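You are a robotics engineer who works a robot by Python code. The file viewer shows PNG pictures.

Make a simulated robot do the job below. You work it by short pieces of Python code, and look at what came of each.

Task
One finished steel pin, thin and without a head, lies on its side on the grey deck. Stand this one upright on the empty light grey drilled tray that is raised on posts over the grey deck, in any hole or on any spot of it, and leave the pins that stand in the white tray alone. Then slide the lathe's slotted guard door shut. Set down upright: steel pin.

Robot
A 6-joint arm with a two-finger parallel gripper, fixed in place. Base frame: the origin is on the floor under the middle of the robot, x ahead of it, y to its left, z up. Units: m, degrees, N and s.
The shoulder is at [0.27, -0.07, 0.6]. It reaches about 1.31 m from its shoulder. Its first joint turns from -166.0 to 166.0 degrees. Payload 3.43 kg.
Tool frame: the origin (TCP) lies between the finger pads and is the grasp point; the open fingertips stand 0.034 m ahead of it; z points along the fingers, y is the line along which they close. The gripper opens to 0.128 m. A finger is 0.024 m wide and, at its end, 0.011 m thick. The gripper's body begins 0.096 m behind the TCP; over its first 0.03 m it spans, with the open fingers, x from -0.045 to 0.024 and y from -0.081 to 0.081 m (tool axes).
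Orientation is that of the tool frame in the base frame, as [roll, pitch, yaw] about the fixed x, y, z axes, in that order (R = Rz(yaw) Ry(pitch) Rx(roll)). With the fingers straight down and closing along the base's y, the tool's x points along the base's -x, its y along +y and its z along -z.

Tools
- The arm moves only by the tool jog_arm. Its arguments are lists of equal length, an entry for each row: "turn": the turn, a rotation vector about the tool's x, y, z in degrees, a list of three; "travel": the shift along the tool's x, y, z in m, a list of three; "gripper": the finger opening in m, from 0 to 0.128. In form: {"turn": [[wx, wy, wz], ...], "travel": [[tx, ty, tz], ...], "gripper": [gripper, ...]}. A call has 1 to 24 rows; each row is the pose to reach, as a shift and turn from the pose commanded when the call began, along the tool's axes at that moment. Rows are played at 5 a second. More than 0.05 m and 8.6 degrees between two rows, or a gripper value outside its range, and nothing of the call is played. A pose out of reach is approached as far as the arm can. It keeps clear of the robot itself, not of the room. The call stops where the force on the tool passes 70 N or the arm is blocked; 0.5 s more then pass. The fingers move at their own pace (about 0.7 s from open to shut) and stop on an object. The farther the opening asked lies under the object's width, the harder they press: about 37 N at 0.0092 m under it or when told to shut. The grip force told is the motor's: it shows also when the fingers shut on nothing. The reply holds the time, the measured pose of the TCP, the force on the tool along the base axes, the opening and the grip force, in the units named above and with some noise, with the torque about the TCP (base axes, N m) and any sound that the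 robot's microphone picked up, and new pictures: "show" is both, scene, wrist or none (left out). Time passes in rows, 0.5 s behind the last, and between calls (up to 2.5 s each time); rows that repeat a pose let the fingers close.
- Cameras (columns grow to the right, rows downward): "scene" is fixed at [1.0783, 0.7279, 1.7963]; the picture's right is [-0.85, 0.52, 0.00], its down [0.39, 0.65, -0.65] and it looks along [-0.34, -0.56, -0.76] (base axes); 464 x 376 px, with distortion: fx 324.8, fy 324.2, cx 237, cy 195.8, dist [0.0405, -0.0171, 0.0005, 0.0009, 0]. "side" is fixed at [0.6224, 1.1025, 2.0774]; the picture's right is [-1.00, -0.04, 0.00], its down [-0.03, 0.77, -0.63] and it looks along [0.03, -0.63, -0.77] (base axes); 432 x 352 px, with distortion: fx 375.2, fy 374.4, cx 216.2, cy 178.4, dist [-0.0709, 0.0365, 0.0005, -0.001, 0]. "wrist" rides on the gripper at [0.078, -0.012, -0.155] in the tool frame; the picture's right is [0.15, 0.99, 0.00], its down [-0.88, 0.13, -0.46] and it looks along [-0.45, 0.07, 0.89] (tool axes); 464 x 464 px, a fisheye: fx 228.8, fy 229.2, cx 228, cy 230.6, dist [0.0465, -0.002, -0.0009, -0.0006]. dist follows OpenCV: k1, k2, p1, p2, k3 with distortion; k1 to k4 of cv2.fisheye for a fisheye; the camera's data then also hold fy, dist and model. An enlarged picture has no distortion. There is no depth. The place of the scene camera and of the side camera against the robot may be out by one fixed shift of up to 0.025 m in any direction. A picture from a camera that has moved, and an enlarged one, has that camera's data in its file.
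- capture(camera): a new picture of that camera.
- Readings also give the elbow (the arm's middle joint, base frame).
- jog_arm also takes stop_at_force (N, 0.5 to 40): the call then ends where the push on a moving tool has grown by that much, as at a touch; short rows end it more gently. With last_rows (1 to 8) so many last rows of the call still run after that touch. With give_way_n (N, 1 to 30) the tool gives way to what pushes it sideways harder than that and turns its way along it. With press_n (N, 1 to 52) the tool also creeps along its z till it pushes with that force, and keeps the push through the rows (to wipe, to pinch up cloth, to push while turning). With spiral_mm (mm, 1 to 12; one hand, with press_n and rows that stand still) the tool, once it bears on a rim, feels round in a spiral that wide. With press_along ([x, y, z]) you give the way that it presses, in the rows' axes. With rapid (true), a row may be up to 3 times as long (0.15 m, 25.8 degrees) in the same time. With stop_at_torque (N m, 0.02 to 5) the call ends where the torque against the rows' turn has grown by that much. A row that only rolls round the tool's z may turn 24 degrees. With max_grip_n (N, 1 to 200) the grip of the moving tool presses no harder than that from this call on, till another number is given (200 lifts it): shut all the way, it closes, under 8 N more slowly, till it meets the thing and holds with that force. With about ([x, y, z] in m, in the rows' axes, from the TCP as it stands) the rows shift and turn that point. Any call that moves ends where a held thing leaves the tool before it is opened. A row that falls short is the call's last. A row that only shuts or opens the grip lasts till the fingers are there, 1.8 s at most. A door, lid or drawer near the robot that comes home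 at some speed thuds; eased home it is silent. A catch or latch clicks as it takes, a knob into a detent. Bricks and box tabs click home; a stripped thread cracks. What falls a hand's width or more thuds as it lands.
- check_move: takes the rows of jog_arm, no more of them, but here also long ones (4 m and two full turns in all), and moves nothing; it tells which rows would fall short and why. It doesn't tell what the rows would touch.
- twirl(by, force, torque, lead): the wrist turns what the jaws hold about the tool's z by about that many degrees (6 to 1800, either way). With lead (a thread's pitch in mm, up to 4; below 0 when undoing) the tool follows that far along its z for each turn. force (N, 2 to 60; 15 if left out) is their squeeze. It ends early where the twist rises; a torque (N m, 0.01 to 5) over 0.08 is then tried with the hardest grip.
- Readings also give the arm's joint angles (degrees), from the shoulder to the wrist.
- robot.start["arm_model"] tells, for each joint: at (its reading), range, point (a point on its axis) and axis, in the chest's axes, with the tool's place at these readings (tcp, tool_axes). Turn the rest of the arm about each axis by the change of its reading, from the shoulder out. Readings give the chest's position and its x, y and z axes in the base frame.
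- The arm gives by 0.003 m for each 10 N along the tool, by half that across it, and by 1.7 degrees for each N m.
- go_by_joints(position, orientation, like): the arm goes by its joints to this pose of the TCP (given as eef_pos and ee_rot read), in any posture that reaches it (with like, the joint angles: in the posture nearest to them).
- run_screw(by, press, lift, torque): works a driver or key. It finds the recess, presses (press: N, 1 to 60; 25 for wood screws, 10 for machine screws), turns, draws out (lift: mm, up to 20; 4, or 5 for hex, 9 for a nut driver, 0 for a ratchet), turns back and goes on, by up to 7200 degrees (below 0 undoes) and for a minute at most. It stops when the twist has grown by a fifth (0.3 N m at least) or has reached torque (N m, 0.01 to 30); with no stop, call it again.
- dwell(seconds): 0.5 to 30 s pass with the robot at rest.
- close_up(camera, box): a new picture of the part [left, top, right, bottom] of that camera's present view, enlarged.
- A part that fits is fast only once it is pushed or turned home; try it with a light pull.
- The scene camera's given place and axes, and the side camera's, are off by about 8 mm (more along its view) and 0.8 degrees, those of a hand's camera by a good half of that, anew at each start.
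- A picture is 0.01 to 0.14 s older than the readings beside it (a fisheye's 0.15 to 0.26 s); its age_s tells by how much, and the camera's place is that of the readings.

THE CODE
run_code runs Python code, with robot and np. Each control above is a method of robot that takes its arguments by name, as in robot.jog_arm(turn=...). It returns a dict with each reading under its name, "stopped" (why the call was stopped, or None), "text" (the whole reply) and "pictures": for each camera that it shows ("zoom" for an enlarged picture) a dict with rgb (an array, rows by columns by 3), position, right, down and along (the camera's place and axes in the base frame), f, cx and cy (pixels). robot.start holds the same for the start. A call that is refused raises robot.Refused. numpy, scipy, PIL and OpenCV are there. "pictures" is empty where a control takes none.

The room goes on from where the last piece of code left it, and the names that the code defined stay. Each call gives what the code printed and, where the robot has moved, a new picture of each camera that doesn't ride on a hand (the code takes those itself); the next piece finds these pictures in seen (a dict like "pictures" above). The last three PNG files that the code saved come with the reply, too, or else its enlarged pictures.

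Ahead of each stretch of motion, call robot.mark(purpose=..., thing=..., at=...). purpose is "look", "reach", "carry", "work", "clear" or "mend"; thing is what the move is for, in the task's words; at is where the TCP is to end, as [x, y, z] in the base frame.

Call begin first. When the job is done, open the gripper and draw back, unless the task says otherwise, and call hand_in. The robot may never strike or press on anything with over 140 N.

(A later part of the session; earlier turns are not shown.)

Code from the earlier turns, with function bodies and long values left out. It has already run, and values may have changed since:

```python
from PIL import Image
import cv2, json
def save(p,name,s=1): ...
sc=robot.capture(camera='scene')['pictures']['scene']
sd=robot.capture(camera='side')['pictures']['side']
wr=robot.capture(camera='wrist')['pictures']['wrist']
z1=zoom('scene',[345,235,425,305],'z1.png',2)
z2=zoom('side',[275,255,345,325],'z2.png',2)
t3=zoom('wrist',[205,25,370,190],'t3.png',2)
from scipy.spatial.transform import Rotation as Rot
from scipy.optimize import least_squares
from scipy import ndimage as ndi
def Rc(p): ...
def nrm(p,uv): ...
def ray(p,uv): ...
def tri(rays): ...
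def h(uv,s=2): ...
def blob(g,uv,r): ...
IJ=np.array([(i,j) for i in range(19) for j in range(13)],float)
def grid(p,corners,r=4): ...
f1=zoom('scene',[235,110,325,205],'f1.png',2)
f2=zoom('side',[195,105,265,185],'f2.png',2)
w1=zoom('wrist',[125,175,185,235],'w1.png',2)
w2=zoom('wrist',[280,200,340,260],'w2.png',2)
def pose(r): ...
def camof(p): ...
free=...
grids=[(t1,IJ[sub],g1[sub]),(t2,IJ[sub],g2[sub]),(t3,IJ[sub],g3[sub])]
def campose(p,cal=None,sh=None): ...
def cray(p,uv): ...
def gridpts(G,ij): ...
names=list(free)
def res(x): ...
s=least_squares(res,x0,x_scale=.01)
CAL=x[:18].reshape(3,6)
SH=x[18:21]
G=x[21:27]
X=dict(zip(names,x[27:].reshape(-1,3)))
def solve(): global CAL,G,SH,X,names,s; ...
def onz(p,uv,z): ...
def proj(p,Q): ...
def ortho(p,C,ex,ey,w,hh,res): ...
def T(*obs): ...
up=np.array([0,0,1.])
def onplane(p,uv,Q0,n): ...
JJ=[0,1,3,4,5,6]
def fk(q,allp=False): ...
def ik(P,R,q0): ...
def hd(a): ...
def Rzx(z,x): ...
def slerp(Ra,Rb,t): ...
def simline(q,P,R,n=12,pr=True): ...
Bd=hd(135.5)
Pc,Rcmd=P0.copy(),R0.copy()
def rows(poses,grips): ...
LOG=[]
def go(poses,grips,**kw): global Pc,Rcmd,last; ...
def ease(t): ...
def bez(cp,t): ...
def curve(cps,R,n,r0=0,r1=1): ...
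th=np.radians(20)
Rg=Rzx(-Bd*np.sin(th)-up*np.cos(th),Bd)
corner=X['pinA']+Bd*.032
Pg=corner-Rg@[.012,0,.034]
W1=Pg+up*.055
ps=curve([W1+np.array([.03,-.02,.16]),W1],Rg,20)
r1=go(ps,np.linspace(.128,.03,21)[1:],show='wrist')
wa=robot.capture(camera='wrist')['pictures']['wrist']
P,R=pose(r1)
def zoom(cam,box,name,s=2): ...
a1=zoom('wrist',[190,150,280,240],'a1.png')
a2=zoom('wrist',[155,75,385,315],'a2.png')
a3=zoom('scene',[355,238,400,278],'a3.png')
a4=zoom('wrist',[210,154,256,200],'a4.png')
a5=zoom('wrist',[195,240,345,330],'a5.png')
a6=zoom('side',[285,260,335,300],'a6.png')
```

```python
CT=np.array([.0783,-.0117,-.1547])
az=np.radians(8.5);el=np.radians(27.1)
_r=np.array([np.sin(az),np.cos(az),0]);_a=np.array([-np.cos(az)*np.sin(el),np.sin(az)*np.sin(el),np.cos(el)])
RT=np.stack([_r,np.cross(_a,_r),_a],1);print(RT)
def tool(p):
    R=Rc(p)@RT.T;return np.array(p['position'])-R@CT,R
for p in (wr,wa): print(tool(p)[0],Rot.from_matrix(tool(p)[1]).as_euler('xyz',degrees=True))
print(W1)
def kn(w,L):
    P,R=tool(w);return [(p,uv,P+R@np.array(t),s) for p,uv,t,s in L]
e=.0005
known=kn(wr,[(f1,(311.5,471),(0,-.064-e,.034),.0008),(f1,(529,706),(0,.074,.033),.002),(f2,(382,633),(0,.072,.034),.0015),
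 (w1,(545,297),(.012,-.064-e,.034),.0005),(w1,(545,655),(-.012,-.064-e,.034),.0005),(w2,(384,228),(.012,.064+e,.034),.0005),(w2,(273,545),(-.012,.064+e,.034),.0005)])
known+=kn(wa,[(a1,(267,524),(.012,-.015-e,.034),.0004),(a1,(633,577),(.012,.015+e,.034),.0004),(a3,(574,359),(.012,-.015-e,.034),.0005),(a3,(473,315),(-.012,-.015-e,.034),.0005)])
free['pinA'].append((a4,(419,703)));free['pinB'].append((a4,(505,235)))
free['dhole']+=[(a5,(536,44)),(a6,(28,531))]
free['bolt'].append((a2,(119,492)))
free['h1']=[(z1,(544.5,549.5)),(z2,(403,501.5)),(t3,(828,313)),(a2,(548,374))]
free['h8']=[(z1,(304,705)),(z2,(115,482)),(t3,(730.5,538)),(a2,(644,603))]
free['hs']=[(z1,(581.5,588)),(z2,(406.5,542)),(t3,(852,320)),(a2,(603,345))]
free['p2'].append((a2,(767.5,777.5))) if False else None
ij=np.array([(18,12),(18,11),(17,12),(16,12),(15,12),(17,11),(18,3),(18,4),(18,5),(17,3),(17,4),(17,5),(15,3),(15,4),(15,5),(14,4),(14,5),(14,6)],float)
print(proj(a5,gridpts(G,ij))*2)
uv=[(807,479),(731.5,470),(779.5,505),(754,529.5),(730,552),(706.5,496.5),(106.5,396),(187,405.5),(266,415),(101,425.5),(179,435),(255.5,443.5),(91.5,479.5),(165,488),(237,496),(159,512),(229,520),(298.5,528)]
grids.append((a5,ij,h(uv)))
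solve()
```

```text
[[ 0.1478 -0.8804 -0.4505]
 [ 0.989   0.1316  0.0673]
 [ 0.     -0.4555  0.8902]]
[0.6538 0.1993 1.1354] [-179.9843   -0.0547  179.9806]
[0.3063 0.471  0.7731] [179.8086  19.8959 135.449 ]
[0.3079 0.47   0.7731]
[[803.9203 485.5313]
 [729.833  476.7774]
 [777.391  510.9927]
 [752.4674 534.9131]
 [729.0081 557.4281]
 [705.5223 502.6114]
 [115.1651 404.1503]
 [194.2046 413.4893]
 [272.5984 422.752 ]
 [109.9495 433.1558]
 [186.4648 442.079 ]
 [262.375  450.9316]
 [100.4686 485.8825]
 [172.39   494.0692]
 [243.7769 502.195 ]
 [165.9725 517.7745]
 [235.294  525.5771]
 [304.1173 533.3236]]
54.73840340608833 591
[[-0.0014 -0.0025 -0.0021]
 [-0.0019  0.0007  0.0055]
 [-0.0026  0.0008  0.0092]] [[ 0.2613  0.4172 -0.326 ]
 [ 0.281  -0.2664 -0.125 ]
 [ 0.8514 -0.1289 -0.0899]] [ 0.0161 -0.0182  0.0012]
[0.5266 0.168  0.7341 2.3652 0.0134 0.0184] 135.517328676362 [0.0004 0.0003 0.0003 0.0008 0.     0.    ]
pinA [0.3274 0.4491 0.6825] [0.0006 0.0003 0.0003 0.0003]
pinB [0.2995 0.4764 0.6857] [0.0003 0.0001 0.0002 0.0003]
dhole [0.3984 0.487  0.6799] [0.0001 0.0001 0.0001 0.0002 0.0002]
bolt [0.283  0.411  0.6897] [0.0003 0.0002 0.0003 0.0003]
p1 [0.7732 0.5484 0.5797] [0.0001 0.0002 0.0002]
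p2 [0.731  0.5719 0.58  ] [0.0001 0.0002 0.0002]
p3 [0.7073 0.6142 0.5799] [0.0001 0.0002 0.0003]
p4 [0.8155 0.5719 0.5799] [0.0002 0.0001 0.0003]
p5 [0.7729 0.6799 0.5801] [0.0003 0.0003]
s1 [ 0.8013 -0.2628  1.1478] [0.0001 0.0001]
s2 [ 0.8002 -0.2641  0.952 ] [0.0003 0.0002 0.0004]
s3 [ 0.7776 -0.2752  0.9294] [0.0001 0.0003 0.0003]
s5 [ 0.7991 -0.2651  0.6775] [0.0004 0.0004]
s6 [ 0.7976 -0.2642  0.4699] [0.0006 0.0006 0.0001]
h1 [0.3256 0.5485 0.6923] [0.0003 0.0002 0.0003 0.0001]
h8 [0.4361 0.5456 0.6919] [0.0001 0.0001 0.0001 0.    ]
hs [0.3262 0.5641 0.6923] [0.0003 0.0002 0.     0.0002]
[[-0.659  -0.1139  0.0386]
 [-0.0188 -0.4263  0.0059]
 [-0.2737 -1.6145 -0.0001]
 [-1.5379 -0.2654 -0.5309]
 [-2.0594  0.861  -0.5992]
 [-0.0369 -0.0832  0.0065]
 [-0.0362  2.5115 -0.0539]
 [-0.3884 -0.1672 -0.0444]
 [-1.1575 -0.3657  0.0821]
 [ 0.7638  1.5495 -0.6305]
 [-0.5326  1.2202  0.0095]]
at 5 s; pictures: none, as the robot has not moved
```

```python
FS=np.zeros(3);VW={}
def vkey(p): return tuple(np.round(p['position'],4))
def campose(p,cal=None,sh=None,vw=None):
    cal=CAL if cal is None else cal; sh=SH if sh is None else sh; vw=VW if vw is None else vw
    c=camof(p);R=Rc(p);o=np.array(p['position'],float)
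    if c==2 and vkey(p) in vw:
        v=vw[vkey(p)];o=o+v[:3];R=Rot.from_rotvec(v[3:]).as_matrix()@R
    return o+R@cal[c,:3]+(sh if c<2 else 0),R@Rot.from_rotvec(cal[c,3:]).as_matrix()
def tool(p,vw=None):
    vw=VW if vw is None else vw
    R=Rc(p);o=np.array(p['position'],float)
    if vkey(p) in vw:
        v=vw[vkey(p)];o=o+v[:3];R=Rot.from_rotvec(v[3:]).as_matrix()@R
    R=R@RT.T;return o-R@CT,R
# known: (wrist view, pic, uv, (sx, sy, half opening), sigma): pad corners
KN=[(wr,f1,(311.5,471),(0,-1,.064),.0006),(wr,w1,(545,297),(1,-1,.064),.0003),(wr,w1,(545,655),(-1,-1,.064),.0006),(wr,w2,(384,228),(1,1,.064),.0003),(wr,w2,(273,545),(-1,1,.064),.0006),
(wa,a1,(267,524),(1,-1,.015),.0002),(wa,a1,(633,577),(1,1,.015),.0002),(wa,a3,(574,359),(1,-1,.015),.0004),(wa,a3,(473,315),(-1,-1,.015),.0004)]
FG=np.array([.012,.0005,.034])
def solve2(pr=True):
    global names,CAL,SH,G,X,VW,FG,s
    names=list(free)
    keys=sorted({vkey(p) for n in names for p,_ in free[n] if camof(p)==2}|{vkey(p) for p,_,_ in grids if camof(p)==2}|{vkey(k[0]) for k in KN})
    nv=len(keys)
    ob=[[(p,nrm(p,h(uv))) for p,uv in free[n]] for n in names];gb=[(p,ij,nrm(p,uv)) for p,ij,uv in grids];kb=[(w,p,nrm(p,h(uv)),t,sg) for w,p,uv,t,sg in KN]
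    def un(x): return x[:18].reshape(3,6),x[18:21],x[21:27],x[27:30],dict(zip(keys,x[30:30+6*nv].reshape(-1,6))),x[30+6*nv:].reshape(-1,3)
    def res(x):
        cal,sh,G,fg,vw,X=un(x);cache={}
        r=[(cal[:2,:3]/[.005,.005,.01]).ravel(),(cal[:2,3:]/np.radians(.5)).ravel(),cal[2,:3]/[.003,.003,.006],cal[2,3:]/np.radians(.4),sh/.012,(fg-[.012,.0005,.034])/.0005]
        for v in vw.values(): r+=[v[:3]/.0006,v[3:]/np.radians(.12)]
        def e(p,n,Q):
            k=vkey(p)
            if k not in cache: cache[k]=campose(p,cal,sh,vw)
            o,R=cache[k];d=(np.atleast_2d(Q)-o)@R;L=np.linalg.norm(d,axis=1)[:,None]
            return d/L-n,L
        for p,ij,n in gb: r.append(e(p,n,gridpts(G,ij))[0].ravel()/(.0005 if camof(p)==2 else .0002))
        for nm,o,Q in zip(names,ob,X):
            for p,n in o: r.append(e(p,n,Q)[0].ravel()/((.0007 if camof(p)==2 else .00025)*(1.5 if nm.startswith('pin') else 1)))
        for w,p,n,t,sg in kb:
            P,R=tool(w,vw);d,L=e(p,n,P+R@[t[0]*fg[0],t[1]*(t[2]+fg[1]),fg[2]]); r.append((d*L).ravel()/sg)
        return np.concatenate(r)
    X0=np.array([tri([cray(p,h(uv)) for p,uv in free[n]])[0] for n in names])
    s=least_squares(res,np.r_[CAL.ravel(),SH,G,FG,np.concatenate([VW.get(k,np.zeros(6)) for k in keys]),X0.ravel()],x_scale=.01,loss='soft_l1',f_scale=2,max_nfev=15)
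    CAL,SH,G,FG,VW,Xs=un(s.x);X=dict(zip(names,Xs))
    print(s.cost,len(s.fun));print(CAL[:,:3],np.degrees(CAL[:,3:]),SH,FG);print(G*1000,np.degrees(G[3]))
    for k,v in VW.items(): print(k,v[:3]*1000,np.degrees(v[3:]))
    for n in names[:4]: print(n,X[n],tri([cray(p,h(uv)) for p,uv in free[n]])[1])
    print(np.linalg.norm(s.fun[-3*len(KN):].reshape(-1,3),axis=1))
solve2()
P,R=tool(wa);print('corner',P+R@[.012,0,.034],'pinA,B in tool',R.T@(X['pinA']-P),R.T@(X['pinB']-P))
ax=X['pinB']-X['pinA'];print(np.linalg.norm(ax),np.degrees(np.arctan2(ax[1],ax[0])),np.degrees(np.arcsin(ax[2]/np.linalg.norm(ax))))
```

```text
34.25471519115535 600
[[-0.0031 -0.0026 -0.0045]
 [-0.0001  0.0018  0.0051]
 [-0.0025  0.0001  0.008 ]] [[ 0.3505  0.1664 -0.2526]
 [ 0.4845 -0.4802 -0.0472]
 [ 0.5706 -0.2449 -0.1443]] [ 0.0127 -0.0129  0.0024] [0.0118 0.0007 0.034 ]
[ 527.4302  167.2093  733.6264 2366.3638   13.3848   18.4984] 135.5826577026917
(np.float64(0.2078), np.float64(0.5509), np.float64(0.8919)) [ 0.4496 -0.1273 -1.2971] [0.0628 0.0391 0.0291]
(np.float64(0.5756), np.float64(0.1877), np.float64(1.2902)) [-0.4844  0.1563  1.2781] [-0.0033  0.02    0.0474]
pinA [0.3275 0.449  0.6814] [0.0005 0.0002 0.0003 0.0003]
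pinB [0.2997 0.4762 0.6842] [0.0002 0.0002 0.0002 0.0003]
dhole [0.3988 0.4869 0.6788] [0.0001 0.     0.0001 0.0002 0.0003]
bolt [0.2833 0.4104 0.6882] [0.0002 0.0001 0.0003 0.0003]
[0.7774 1.332  1.0339 0.3945 1.4274 0.3142 0.5711 2.8122 2.8789]
corner [0.307  0.471  0.7356] pinA,B in tool [ 0.0021 -0.0015  0.0952] [ 0.0378 -0.0016  0.0794]
0.039074549337008574 135.66249142990998 4.022563400194244
at 5 s; pictures: none, as the robot has not moved
```

```python
Bd=hd(135.65);Rg2=Rzx(-Bd*np.sin(th)-up*np.cos(th),Bd)
def aim(Pm,Rm,Pt,Rt):  # command that takes the measured pose to the target
    return Pc+(Pt-Pm),(Rt@Rm.T)@Rcmd
corner=X['pinA']+Bd*.032;corner[2]=X['dhole'][2]+.004
Pt,Rt=aim(*tool(wa),corner-Rg2@[.012,0,.034],Rg2)
ps=curve([Pt+up*.025,Pt],Rt,7)
robot.mark(purpose='reach',thing='steel pin',at=(Pt-up*.0035).tolist())
r2=go(ps,np.linspace(.03,.02,8)[1:])
wb=robot.capture(camera='wrist')['pictures']['wrist']
c1=zoom('wrist',[200,180,260,240],'c1.png')
c2=zoom('scene',[361,252,391,277],'c2.png')
c3=zoom('wrist',[145,100,365,320],'c3.png')
print(tool(wb)[0],Rot.from_matrix(tool(wb)[1]).as_euler('xyz',degrees=True))
```

```text
max step 0.011774216458519062 0.06344737517453937
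t: 6.9
eef_pos: [0.3052, 0.4709, 0.7195]
ee_rot: [-179.9, 20.0, 135.7]
force: [0.7, -0.6, 0.5]
moment: [-0.02, 0.01, 0.0]
grip_width: 0.0198
grasp_force: 0.1
joint angles: [-92.5, 10.9, 0.0, 107.9, -13.9, 76.5, 142.0]
elbow: [0.264, 0.0834, 1.1549]
joints allow a turn about the tool's z of: [30.0, -310.0]
chest position: [0.2703, 0.0002, 0.5988]
chest axes: [[1.0, 0.0, -0.0011], [0.0, 1.0, -0.0009], [0.0011, 0.0009, 1.0]]
meas-cmd mm [-0.3908  0.3435 -0.7109] deg [0.197  0.0536 0.059 ]
[0.3061 0.4718 0.7196] [-179.9527   20.1475  135.4606]
at 7 s; pictures: scene, side, c1.png, c2.png, c3.png
```

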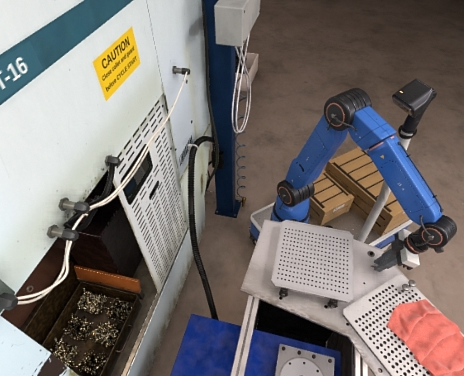

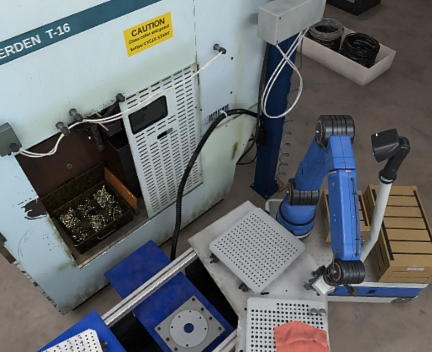

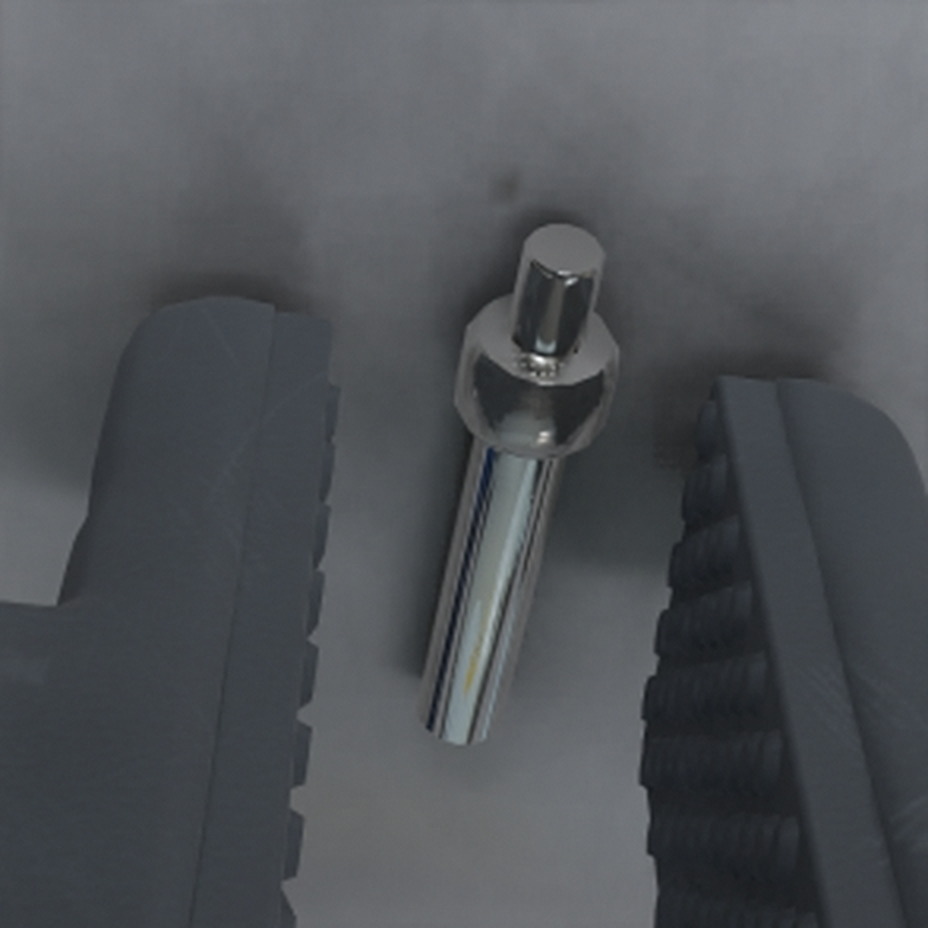

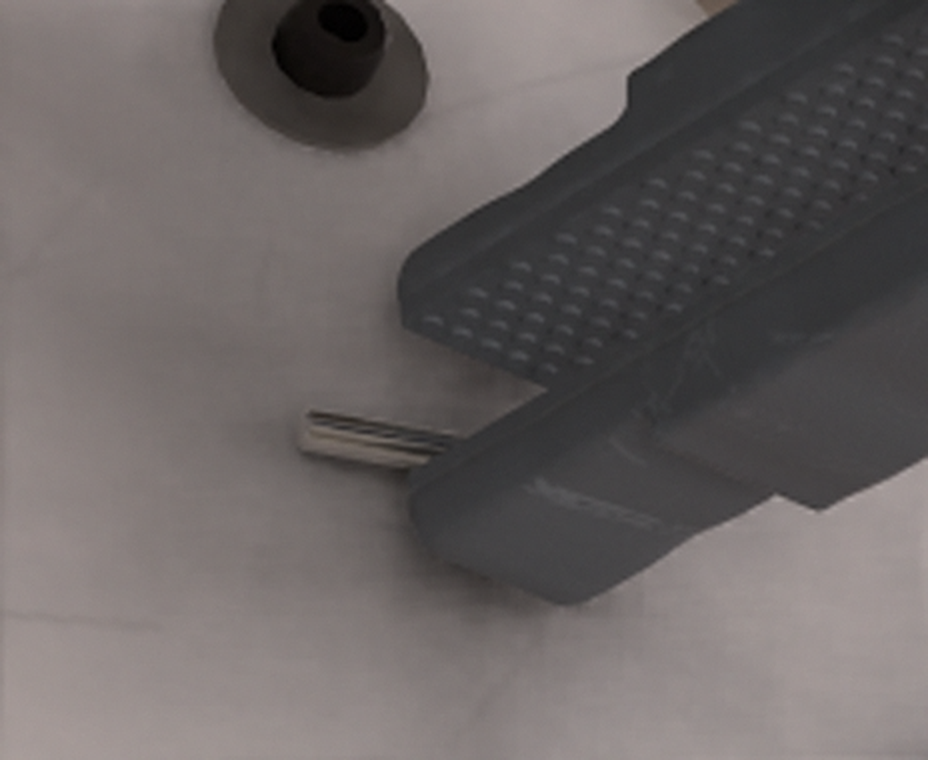

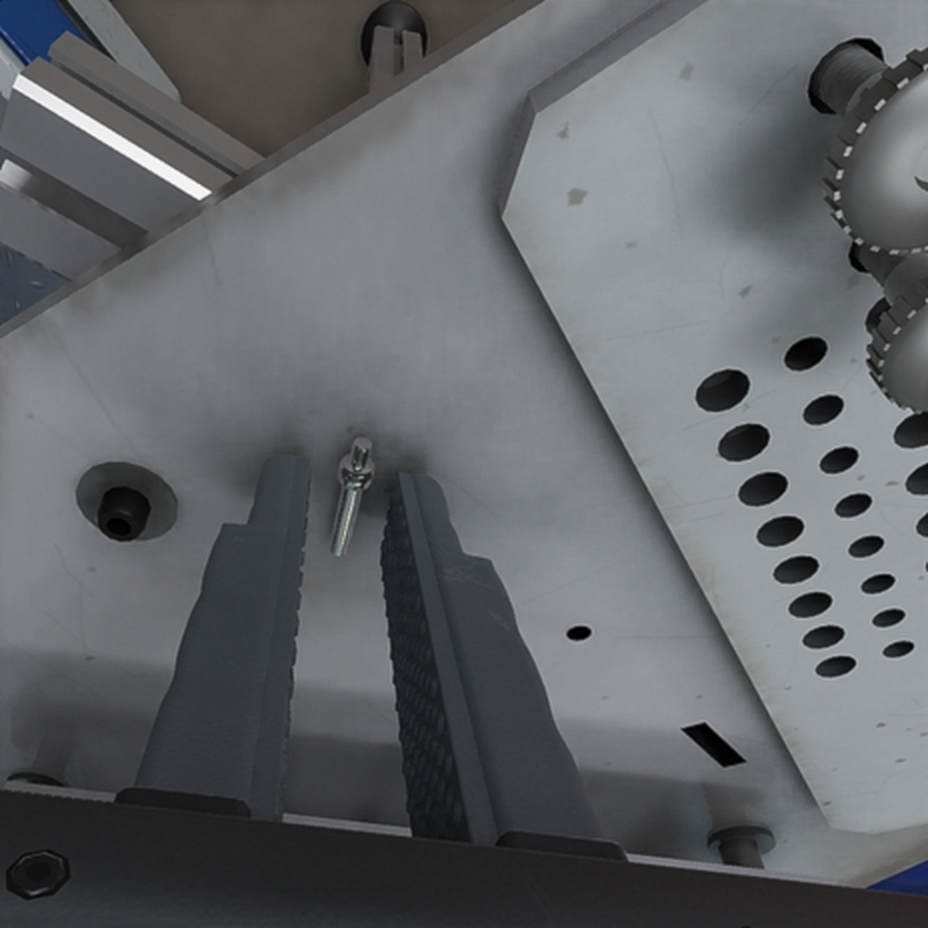

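```python
free['pinA'].append((c1,(461,712)));free['pinB'].append((c1,(562.5,249)))
free['dhole'].append((c3,(579,633)));free['bolt'].append((c3,(117,527)))
free['h1'].append((c3,(722,390)));free['h8'].append((c3,(835.5,666)));free['hs'].append((c3,(805.5,353.5)))
KN+=[(wb,c1,(332,320),(1,-1,.01),.0002),(wb,c1,(719,375),(1,1,.01),.0002),(wb,c2,(404,328),(-1,-1,.01),.0003)]
solve2()
P,R=tool(wb);print(P,P-Pc,Rot.from_matrix(R).as_euler('xyz',degrees=True));cn=P+R@[.012,0,.034];print('corner',cn,(cn-X['pinA'])@Bd,cn[2]-X['dhole'][2],'pinA,B in tool',R.T@(X['pinA']-P),R.T@(X['pinB']-P))
ax=X['pinB']-X['pinA'];print(np.linalg.norm(ax),np.degrees(np.arctan2(ax[1],ax[0])),np.degrees(np.arcsin(ax[2]/np.linalg.norm(ax))))
PROF=[(0,.0025),(.0272,.0025),(.0272,.0041),(.0325,.0041),(.0325,.002),(.039,.002)]
def drawpin(p,A,a,s=2,prof=None,im=None):
    if im is None: im=np.array(Image.fromarray(p['rgb'].astype('uint8')).resize((p['rgb'].shape[1]*s,p['rgb'].shape[0]*s),Image.LANCZOS))
    a=a/np.linalg.norm(a);e1=np.cross(a,[.3,.5,.8]);e1/=np.linalg.norm(e1);e2=np.cross(a,e1);t=np.linspace(0,2*np.pi,40)[:,None]
    for x,r in (prof or PROF):
        for u,v in (proj(p,A+a*x+r*(np.cos(t)*e1+np.sin(t)*e2))+.5)*s-.5: cv2.circle(im,(int(round(u)),int(round(v))),1,(255,0,0),-1)
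    return im
Image.fromarray(drawpin(c1,X['pinA'],ax)).save('ov.png')
```

```text
41.46017632525303 636
[[-0.0029 -0.0028 -0.004 ]
 [-0.0004  0.0019  0.0055]
 [-0.0025  0.      0.0079]] [[ 0.3648  0.2141 -0.1865]
 [ 0.4905 -0.4385  0.0291]
 [ 0.5375 -0.2819 -0.0786]] [ 0.0138 -0.0135  0.0017] [0.0117 0.0007 0.034 ]
[ 527.9322  167.4095  733.8717 2364.8613   13.3717   18.4815] 135.4965705749835
(np.float64(0.2076), np.float64(0.5525), np.float64(0.8379)) [-1.0149 -0.2603  0.1894] [-0.0011 -0.021  -0.0228]
(np.float64(0.2078), np.float64(0.5509), np.float64(0.8919)) [ 1.7889  0.1104 -1.4235] [0.052  0.0549 0.0183]
(np.float64(0.5756), np.float64(0.1877), np.float64(1.2902)) [-0.2573  0.1757  0.9122] [-0.      0.0204  0.0353]
pinA [0.3287 0.4493 0.6814] [0.0004 0.0002 0.0003 0.0004 0.0001]
pinB [0.3009 0.4766 0.6843] [0.0001 0.0002 0.0003 0.0002 0.0002]
dhole [0.3999 0.487  0.679 ] [0.0001 0.     0.0001 0.0001 0.0003 0.    ]
bolt [0.2846 0.4108 0.6886] [0.0002 0.0001 0.0003 0.0004 0.0001]
[0.7051 1.1855 0.9221 0.3542 1.1281 0.2302 0.3366 3.1595 3.4917 0.4001 0.29   1.2893]
[0.3051 0.4715 0.7199] [-0.0005  0.001  -0.0004] [-179.9676   20.1632  135.4327]
corner [0.3054 0.4712 0.6838] 0.03195388144373166 0.004816093438141711 pinA,B in tool [-0.0172  0.0007  0.0472] [0.0184 0.0007 0.0311]
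0.039062151335964704 135.4374667735878 4.214546661853878
at 7 s; pictures: ov.png
```

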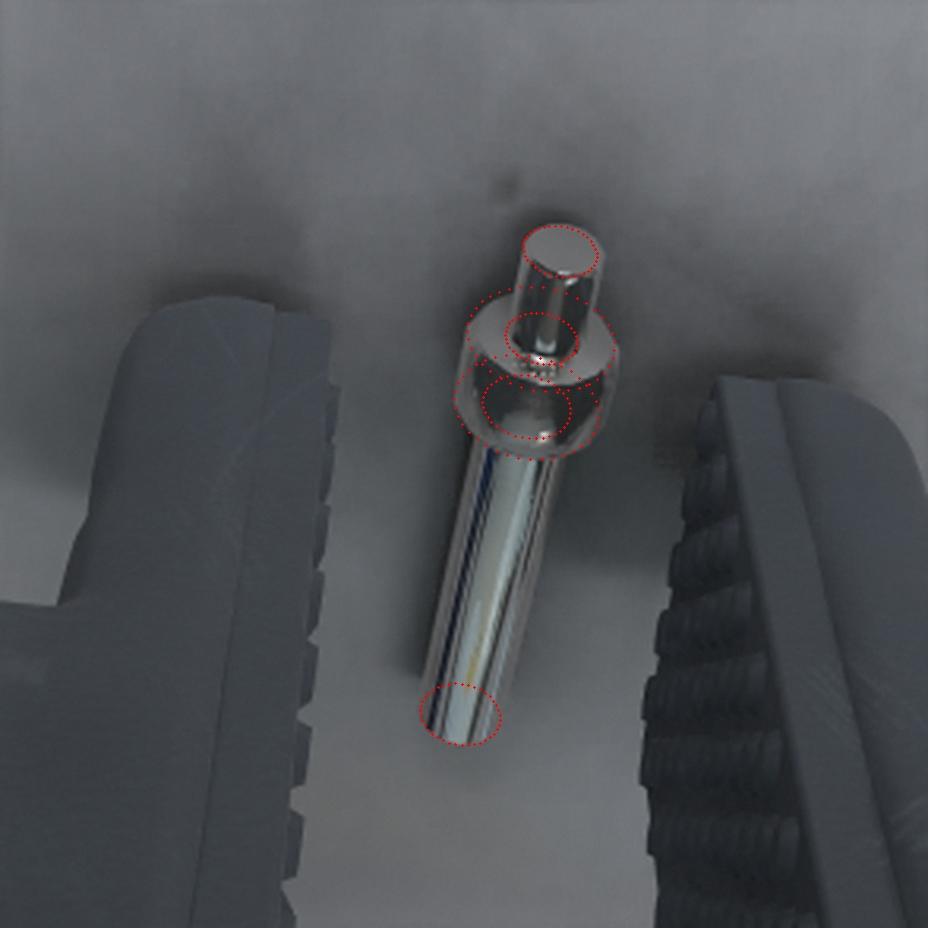

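```python
Pt=Pc+Rcmd@[0,.0007,0]-up*.0042
robot.mark(purpose='reach',thing='steel pin',at=Pt.tolist())
r3=go(curve([Pt],Rcmd,4),[.02,.018,.016,.015],stop_at_force=3)
if r3['stopped'] is None:
    r4=go([(Pc,Rcmd)],[0.0],max_grip_n=20)
wc=robot.capture(camera='wrist')['pictures']['wrist']
e1=zoom('wrist',[200,180,260,240],'e1.png')
e2=zoom('scene',[361,252,391,277],'e2.png')
```

```text
max step 0.0015062473803025406 0.0
t: 8.4
eef_pos: [0.3064, 0.4706, 0.7172]
ee_rot: [-179.9, 20.3, 135.7]
force: [-0.3, 0.8, 1.6]
moment: [0.04, 0.04, -0.02]
grip_width: 0.014
grasp_force: 0.1
joint angles: [-92.5, 11.2, 0.0, 108.1, -14.1, 76.2, 142.1]
elbow: [0.2636, 0.0851, 1.1534]
joints allow a turn about the tool's z of: [30.0, -310.0]
chest position: [0.2703, 0.0002, 0.5988]
chest axes: [[1.0, 0.0, -0.001], [0.0, 1.0, -0.0009], [0.001, 0.0009, 1.0]]
meas-cmd mm [ 0.3195 -0.4567  1.1915] deg [-0.0127 -0.161   0.0593]
t: 9.4
eef_pos: [0.3061, 0.4708, 0.7172]
ee_rot: [-179.8, 20.2, 135.7]
force: [0.8, -0.3, 2.3]
mean force: [0.04, 0.34, 2.46]
moment: [-0.03, -0.07, 0.01]
grip_width: 0.0073
grasp_force: 29.2
joint angles: [-92.5, 11.2, 0.0, 108.1, -14.0, 76.3, 142.0]
elbow: [0.2636, 0.0851, 1.1534]
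joints allow a turn about the tool's z of: [30.0, -310.0]
chest position: [0.2703, 0.0002, 0.5988]
chest axes: [[1.0, 0.0, -0.0011], [0.0, 1.0, -0.0008], [0.0011, 0.0008, 1.0]]
meas-cmd mm [ 0.0195 -0.2567  1.1915] deg [-0.0099 -0.0239  0.0247]
at 9 s; pictures: scene, side, e1.png, e2.png
```

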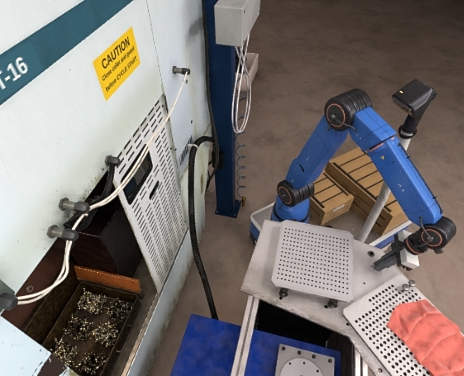

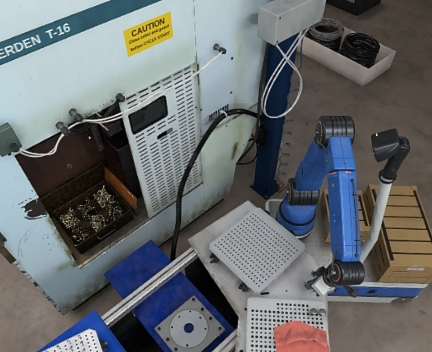

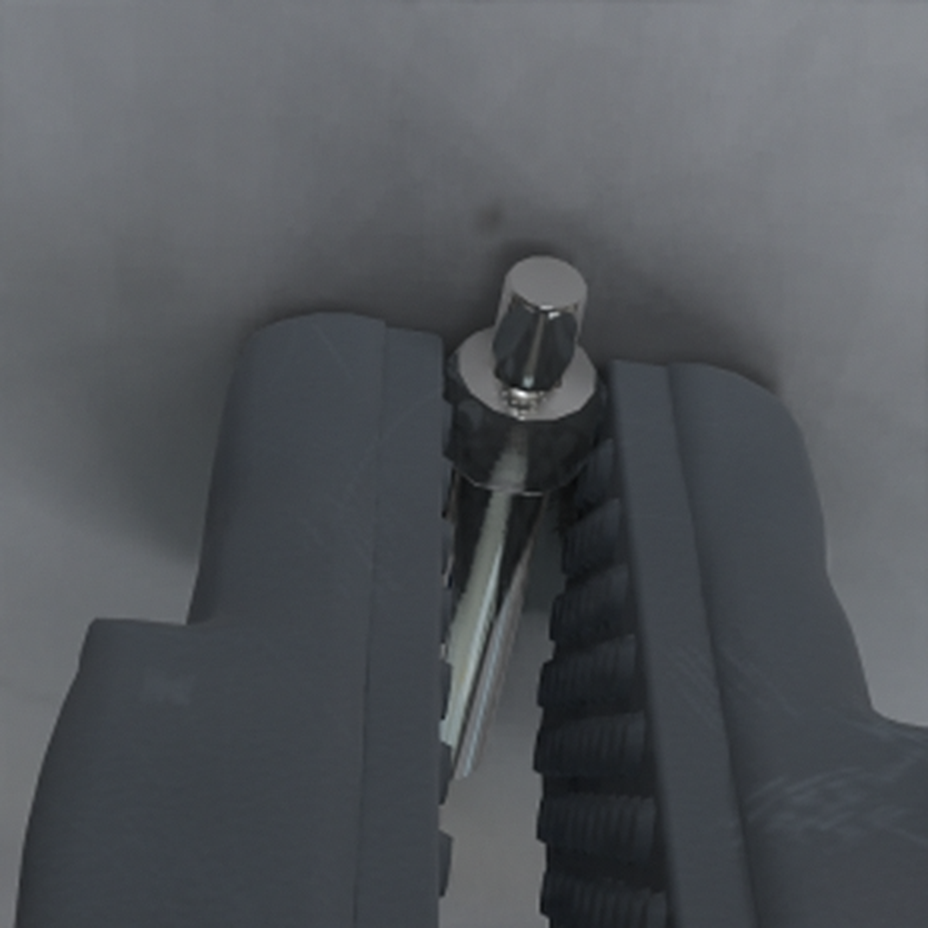

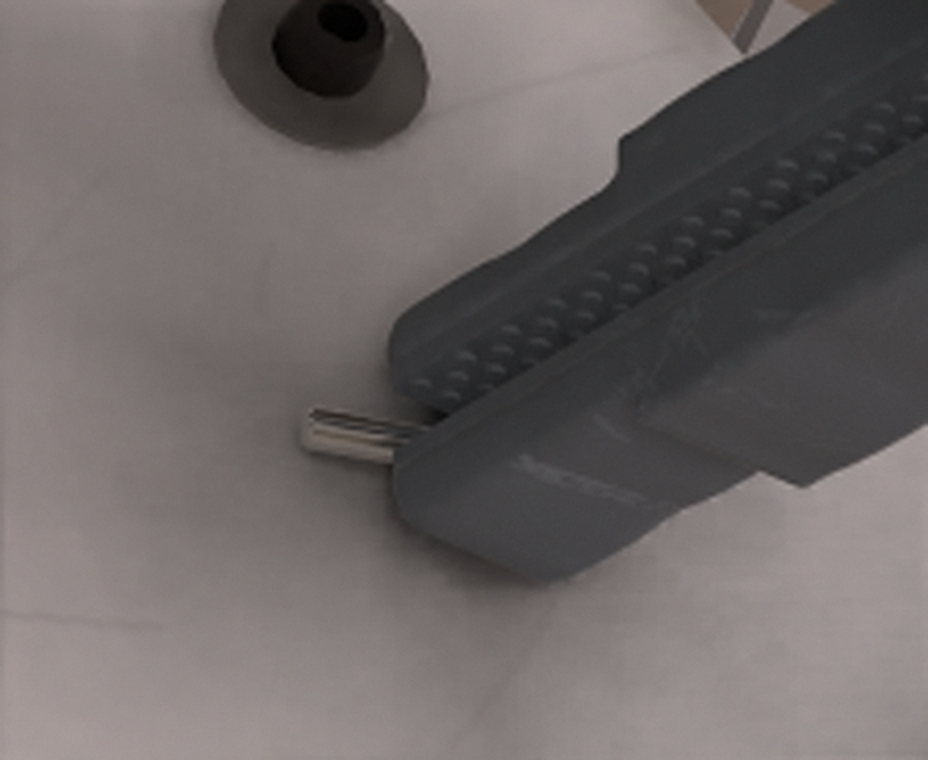

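```python
def tray_(p,uv):  # ray in the tool frame from a wrist picture
    R=RT@Rot.from_rotvec(CAL[2,3:]).as_matrix();return CT+RT@CAL[2,:3],R@nrm(p,uv)[0]
o,d=tray_(e1,h((547,283)))
Pw=tool(wb)[0]+Rcmd@[0,.0007,0]-up*.0035;Rw=tool(wb)[1]
Bt=Rw.T@(X['pinB']-Pw);At=Rw.T@(X['pinA']-Pw);B2=o+d*((Bt-o)@d);print(At,Bt,B2)
At=At+B2-Bt;Bt=B2
al=np.radians(24.0);at=np.array([np.cos(al),0,-np.sin(al)]);At=Bt-at*.039;print(At)
HIJ=(14,9);HP=gridpts(G,HIJ)[0];H=95
Rp=Rzx(hd(H)*np.cos(al)-up*np.sin(al),up);print(HP,Rp@at)
Pp=HP+up*.012-Rp@At
ps=curve([Pc+up*.11,Pp+up*.09,Pp],Rp,24,r0=.08,r1=.95)
q=np.array(last['joint angles'])
for P,R in ps:
    q,e=ik(P,R,q);A=P+R@At
    print(q[JJ].round(),A.round(3),'i',round((A-G[:3])@hd(135.5)/G[4],1),'low body z',(P+R@[-.045,0,-.096])[2].round(3),fk(q,1)[2][2].round(3))
print(robot.check_move(**rows(ps,0))['text'])
```

```text
[-0.0184  0.      0.044 ] [ 0.0172 -0.      0.0278] [0.0175 0.0001 0.0279]
[-0.0181  0.0001  0.0438]
[0.511  0.4173 0.7339] [-0. -0.  1.]
max step 0.019929042616250867 7.033598614096289
[-92.  11. 108. -14.  76. 142.] [0.329 0.449 0.682] i 25.3 low body z 0.823 [0.263 0.086 1.153]
[-92.  11. 108. -14.  77. 142.] [0.329 0.448 0.686] i 25.3 low body z 0.827 [0.263 0.084 1.153]
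[-92.  11. 108. -14.  77. 142.] [0.33  0.448 0.692] i 25.3 low body z 0.833 [0.264 0.079 1.155]
[-92.  10. 107. -13.  76. 142.] [0.331 0.448 0.7  ] i 25.3 low body z 0.841 [0.266 0.07  1.157]
[-91.   8. 108. -12.  75. 141.] [0.333 0.448 0.71 ] i 25.1 low body z 0.851 [0.268 0.056 1.16 ]
[-90.   6. 108. -11.  74. 141.] [0.337 0.447 0.72 ] i 24.9 low body z 0.862 [0.27  0.037 1.164]
[-88.   4. 109.  -9.  71. 141.] [0.343 0.446 0.73 ] i 24.5 low body z 0.872 [0.273 0.015 1.168]
[-86.   2. 110.  -7.  68. 140.] [0.352 0.444 0.74 ] i 23.9 low body z 0.881 [ 0.274 -0.01   1.171]
[-83.  -1. 112.  -4.  64. 138.] [0.363 0.442 0.75 ] i 23.2 low body z 0.888 [ 0.274 -0.036  1.173]
[-80.  -4. 114.   0.  60. 136.] [0.375 0.44  0.758] i 22.4 low body z 0.892 [ 0.271 -0.063  1.174]
[-76.  -6. 116.   5.  55. 133.] [0.389 0.437 0.766] i 21.6 low body z 0.894 [ 0.265 -0.088  1.174]
[-71.  -9. 118.  12.  51. 128.] [0.404 0.435 0.772] i 20.6 low body z 0.893 [ 0.256 -0.11   1.173]
[-67. -11. 121.  20.  47. 121.] [0.42  0.432 0.778] i 19.6 low body z 0.889 [ 0.246 -0.127  1.171]
[-62. -12. 123.  29.  44. 113.] [0.436 0.429 0.781] i 18.6 low body z 0.882 [ 0.234 -0.138  1.169]
[-57. -13. 126.  40.  42. 104.] [0.451 0.426 0.784] i 17.7 low body z 0.873 [ 0.223 -0.143  1.168]
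[-53. -14. 129.  51.  41.  94.] [0.467 0.424 0.784] i 16.7 low body z 0.862 [ 0.215 -0.142  1.167]
[-49. -13. 131.  62.  42.  85.] [0.481 0.421 0.782] i 15.8 low body z 0.849 [ 0.211 -0.138  1.167]
[-46. -13. 133.  71.  43.  76.] [0.493 0.419 0.778] i 15.1 low body z 0.834 [ 0.211 -0.13   1.168]
[-43. -12. 136.  79.  44.  69.] [0.502 0.417 0.771] i 14.5 low body z 0.819 [ 0.215 -0.122  1.169]
[-42. -11. 138.  85.  46.  63.] [0.507 0.417 0.764] i 14.2 low body z 0.805 [ 0.221 -0.114  1.171]
[-41. -10. 139.  90.  47.  59.] [0.51  0.417 0.757] i 14.0 low body z 0.792 [ 0.226 -0.108  1.172]
[-41. -10. 140.  93.  48.  56.] [0.511 0.417 0.751] i 14.0 low body z 0.784 [ 0.231 -0.103  1.172]
[-41.  -9. 141.  94.  48.  55.] [0.511 0.417 0.747] i 14.0 low body z 0.779 [ 0.234 -0.101  1.172]
[-41.  -9. 141.  94.  48.  55.] [0.511 0.417 0.746] i 14.0 low body z 0.778 [ 0.234 -0.101  1.173]
every row is in reach
at 9 s; pictures: scene, side
```

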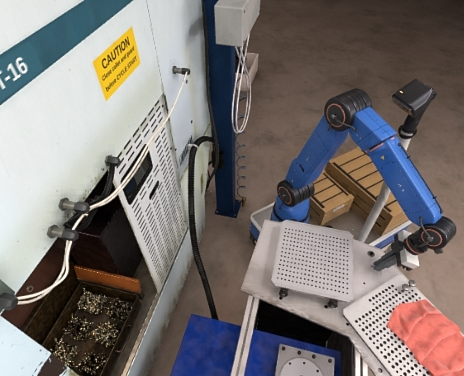

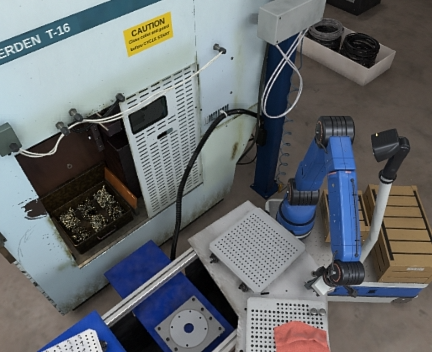

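```python
robot.mark(purpose='carry',thing='steel pin',at=(Pp-up*.012).tolist())
r5=go(ps,0.0)
wd=robot.capture(camera='wrist')['pictures']['wrist']
def zat(cam,Q,w,name,s=2):
    p={'scene':sc,'side':sd}.get(cam) or robot.capture(camera='wrist')['pictures']['wrist']
    u,v=proj(p,Q)[0];k=.81 if cam!='wrist' else 1
    return zoom(cam,[u-w/2,v-k*w/2,u+w/2,v+k*w/2],name,s)
g_w=zoom('wrist',[200,180,260,240],'g1.png')
g_sc=zat('scene',HP+up*.025,28,'g2.png')
g_sd=zat('side',HP+up*.025,26,'g3.png')
```

```text
t: 14.6
eef_pos: [0.5133, 0.3846, 0.7796]
ee_rot: [179.6, -65.9, 95.3]
force: [-0.5, 0.4, -0.4]
moment: [0.01, 0.02, 0.0]
grip_width: 0.0073
grasp_force: 29.3
joint angles: [-40.9, -9.6, 0.0, 140.7, 93.6, 47.6, 55.2]
elbow: [0.2332, -0.0992, 1.1752]
joints allow a turn about the tool's z of: [110.0, -220.0]
chest position: [0.2705, -0.0005, 0.5988]
chest axes: [[1.0, 0.0, -0.0013], [0.0, 1.0, 0.0003], [0.0013, -0.0003, 1.0]]
meas-cmd mm [-0.5003 -0.1369 -0.6242] deg [-0.085  -0.1713 -0.0653]
at 15 s; pictures: scene, side, g1.png, g2.png, g3.png
```

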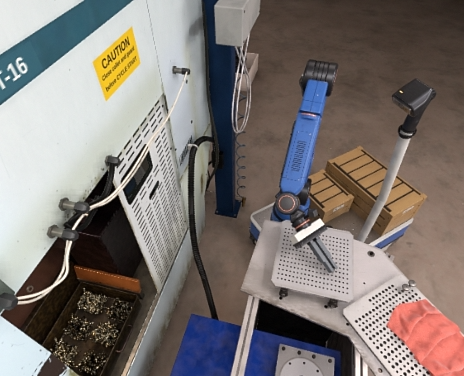

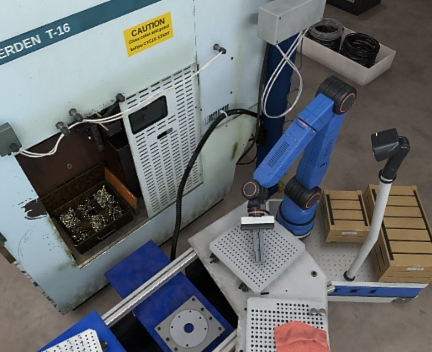

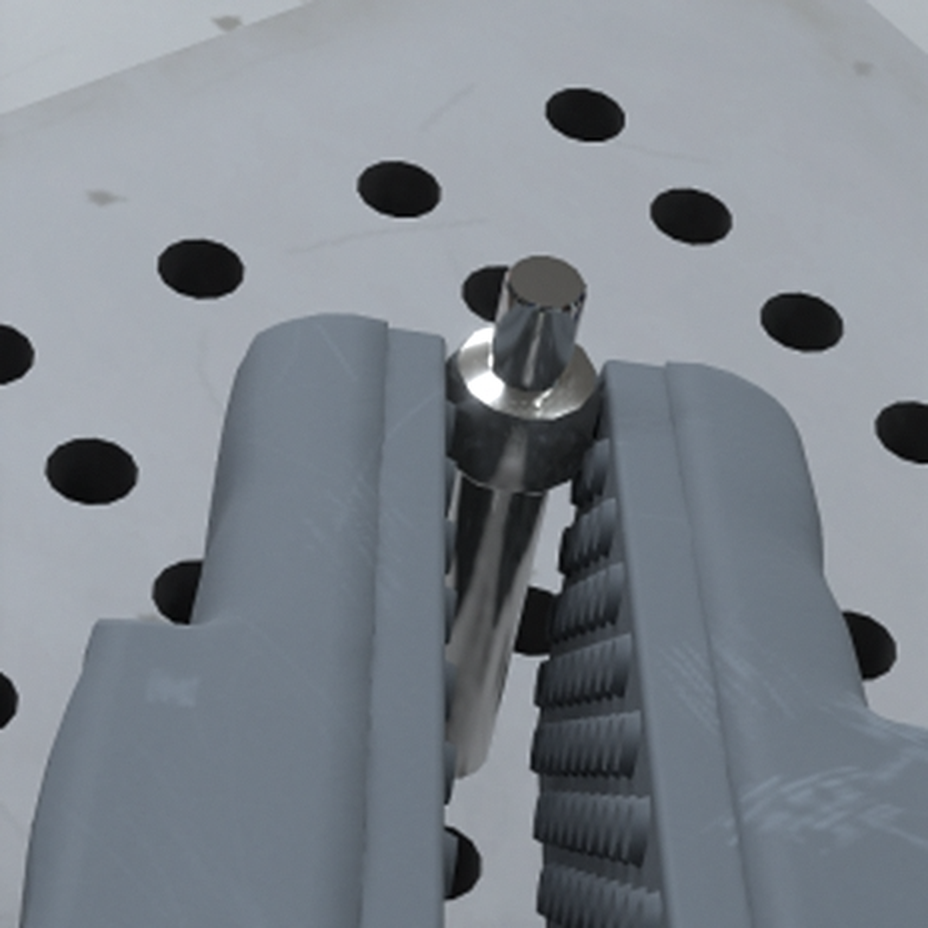

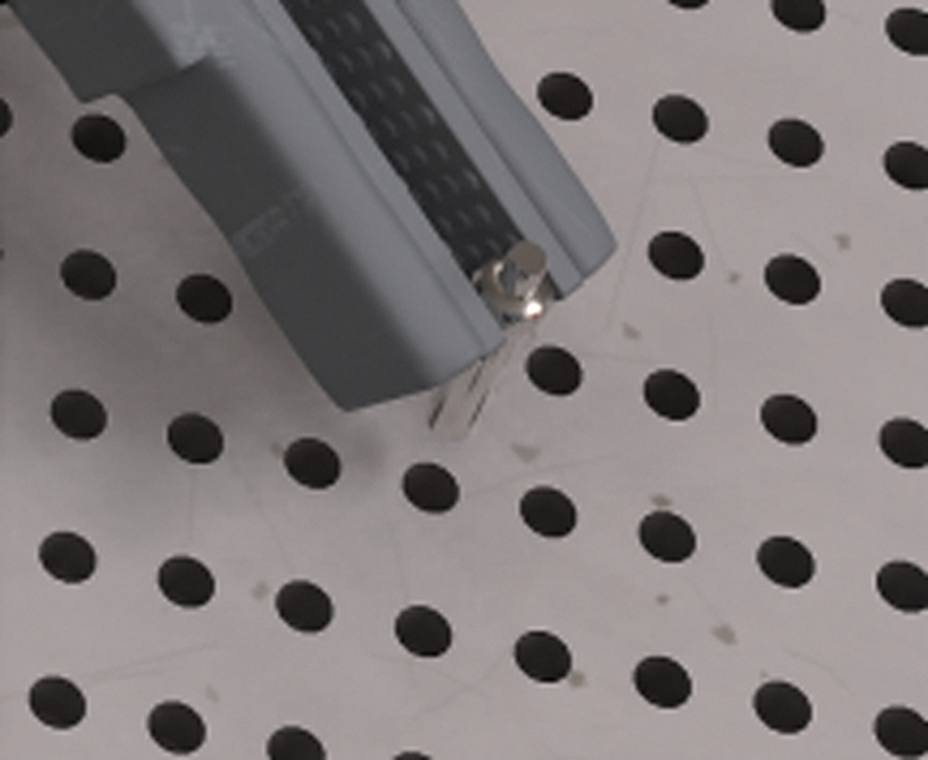

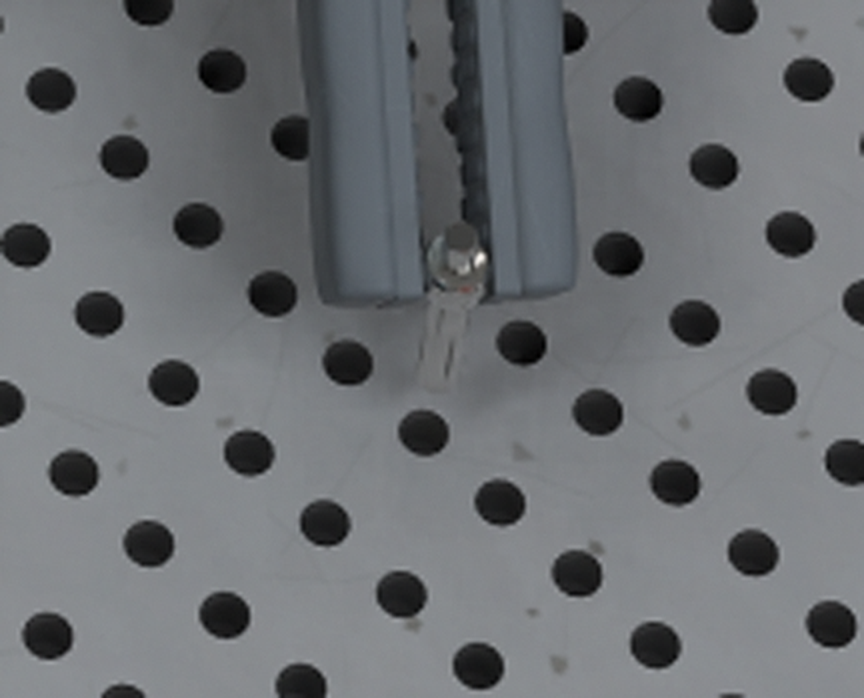

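```python
def holes(p,thr=None):
    g=p['rgb'].astype(float).mean(2);thr=thr or np.percentile(g,75)*.5
    lab,n=ndi.label(g<thr);pr=proj(p,gridpts(G,IJ));out=[]
    t=np.linspace(0,2*np.pi,24,endpoint=False)
    for k,sl in enumerate(ndi.find_objects(lab),1):
        if sl[0].start<2 or sl[1].start<2 or sl[0].stop>g.shape[0]-2 or sl[1].stop>g.shape[1]-2: continue
        m=lab==k;A=m.sum()
        if A<12: continue
        md=ndi.binary_dilation(m,iterations=1);w=np.clip((thr*1.5-g)/(thr),0,1)*md
        c=np.array(ndi.center_of_mass(w))[::-1];j=np.argmin(np.linalg.norm(pr-c,axis=1))
        ring=proj(p,gridpts(G,IJ[j])+.00315*np.c_[np.cos(t),np.sin(t),0*t]);Ae=cv2.contourArea(ring.astype('float32'))
        rim=g[ndi.binary_dilation(m,iterations=3)&~ndi.binary_dilation(m,iterations=2)]
        if .85<A/Ae<1.15 and np.linalg.norm(pr[j]-c)<np.sqrt(Ae)*.8 and rim.std()<.06*rim.mean(): out.append((j,c))
    return IJ[[j for j,_ in out]],np.array([c for _,c in out])
def pnp(p,pics):
    o,R=campose(p);dat=[(q,)+holes(q) for q in pics];dat=[(gridpts(G,ij),nrm(q,uv)) for q,ij,uv in dat if len(ij)]
    Q=np.vstack([d[0] for d in dat]);N=np.vstack([d[1] for d in dat]);w=camof(p)==2
    def f(x):
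        d=(Q-o-x[:3])@(Rot.from_rotvec(x[3:]).as_matrix()@R);d/=np.linalg.norm(d,axis=1)[:,None]
        return np.r_[(d-N).ravel()/.0003,x[:3]/(.002 if w else .0002),x[3:]/.01]
    s=least_squares(f,np.zeros(6),x_scale=.001,loss='soft_l1');print('pnp',len(Q),'rms mrad',s.fun[:-6].std()*.3,s.x[:3]*1000,np.degrees(s.x[3:]))
    return o+s.x[:3],Rot.from_rotvec(s.x[3:]).as_matrix()@R
g_w2=zoom('wrist',[130,110,330,310],'g4.png')
cw=pnp(wd,[g_w2,g_w]);c_sc=pnp(g_sc,[g_sc]);c_sd=pnp(g_sd,[g_sd])
def lray(c,p,uv): return c[0],c[1]@nrm(p,h(uv))[0]
Bw,e=tri([lray(cw,g_w,(547,282)),lray(c_sc,g_sc,(526,258)),lray(c_sd,g_sd,(461,238))]);print('B',(Bw-HP)*1000,e*1000)
Aw,e=tri([lray(cw,g_w,(447,742)),lray(c_sc,g_sc,(450,424)),lray(c_sd,g_sd,(435,378))]);print('A',(Aw-HP)*1000,e*1000)
def tool_from_cam(c):
    R=c[1]@(RT@Rot.from_rotvec(CAL[2,3:]).as_matrix()).T;return c[0]-R@(CT+RT@CAL[2,:3]),R
Pm,Rm=tool_from_cam(cw);print('via hand',(Pm+Rm@At-HP)*1000,(Pm+Rm@Bt-HP)*1000,(Pm-Pc)*1000,np.degrees(Rot.from_matrix(Rm@Rcmd.T).as_rotvec()))
def lproj(c,p,Q):
    d=(np.atleast_2d(Q)-c[0])@c[1];return d[:,:2]/d[:,2:]*p['f']+[p['cx'],p['cy']]
PROF=[(0,.0025),(.0272,.0042),(.039,.002)]
def overlay(c,p,A,B,half=70,s=6,gain=1):
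    u,v=lproj(c,p,(A+B)/2)[0];x0,y0=int(u-half*.7),int(v-half)
    im=np.array(Image.fromarray(p['rgb'].astype('uint8')).crop((x0,y0,x0+int(1.4*half),y0+2*half)).resize((int(1.4*half)*s,2*half*s),Image.BICUBIC)).astype(float)
    im=np.clip((im-np.median(im))*gain+128,0,255).astype('uint8')
    a=(B-A)/np.linalg.norm(B-A);e1=np.cross(a,[.3,.5,.1]);e1/=np.linalg.norm(e1);e2=np.cross(a,e1);t=np.linspace(0,2*np.pi,24)[:,None]
    n=np.cross(a,A-c[0]);n/=np.linalg.norm(n)
    Q=[A+a*x+r*(np.cos(t)*e1+np.sin(t)*e2) for x,r in PROF]+[A+a*np.linspace(0,.027,10)[:,None]+sg*.0025*n for sg in (-1,1)]
    for u,v in (lproj(c,p,np.vstack(Q))-[x0,y0]+.5)*s-.5: cv2.circle(im,(int(round(u)),int(round(v))),1,(255,0,0),-1)
    return im
Image.fromarray(np.hstack([overlay(c_sc,g_sc,Aw,Bw,gain=2),overlay(c_sd,g_sd,Aw,Bw,gain=3)])).save('ov.png')
Image.fromarray(overlay(cw,g_w,Aw,Bw,160,3,1.3)).save('ov2.png')
```

```text
pnp 53 rms mrad 0.09725294177345553 [-0.4615 -1.6622  3.1899] [-0.0144 -0.0551  0.0513]
pnp 21 rms mrad 0.008447258996813145 [0.0012 0.0006 0.0007] [-0.0171  0.0045  0.0153]
pnp 26 rms mrad 0.008788085799351595 [-0.0002  0.0006  0.0009] [-0.0225 -0.0103  0.008 ]
B [-0.4517 -1.1099 51.5988] [0.2928 0.4042 0.1704]
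A [-0.4424 -1.1431 13.0953] [0.221 0.205 0.025]
via hand [-0.5291 -2.1069 13.6528] [-0.6726 -2.0622 52.6525] [-0.7468 -2.0752  1.6998] [-0.0655 -0.2109 -0.1605]
at 15 s; pictures: g4.png, ov.png, ov2.png
```

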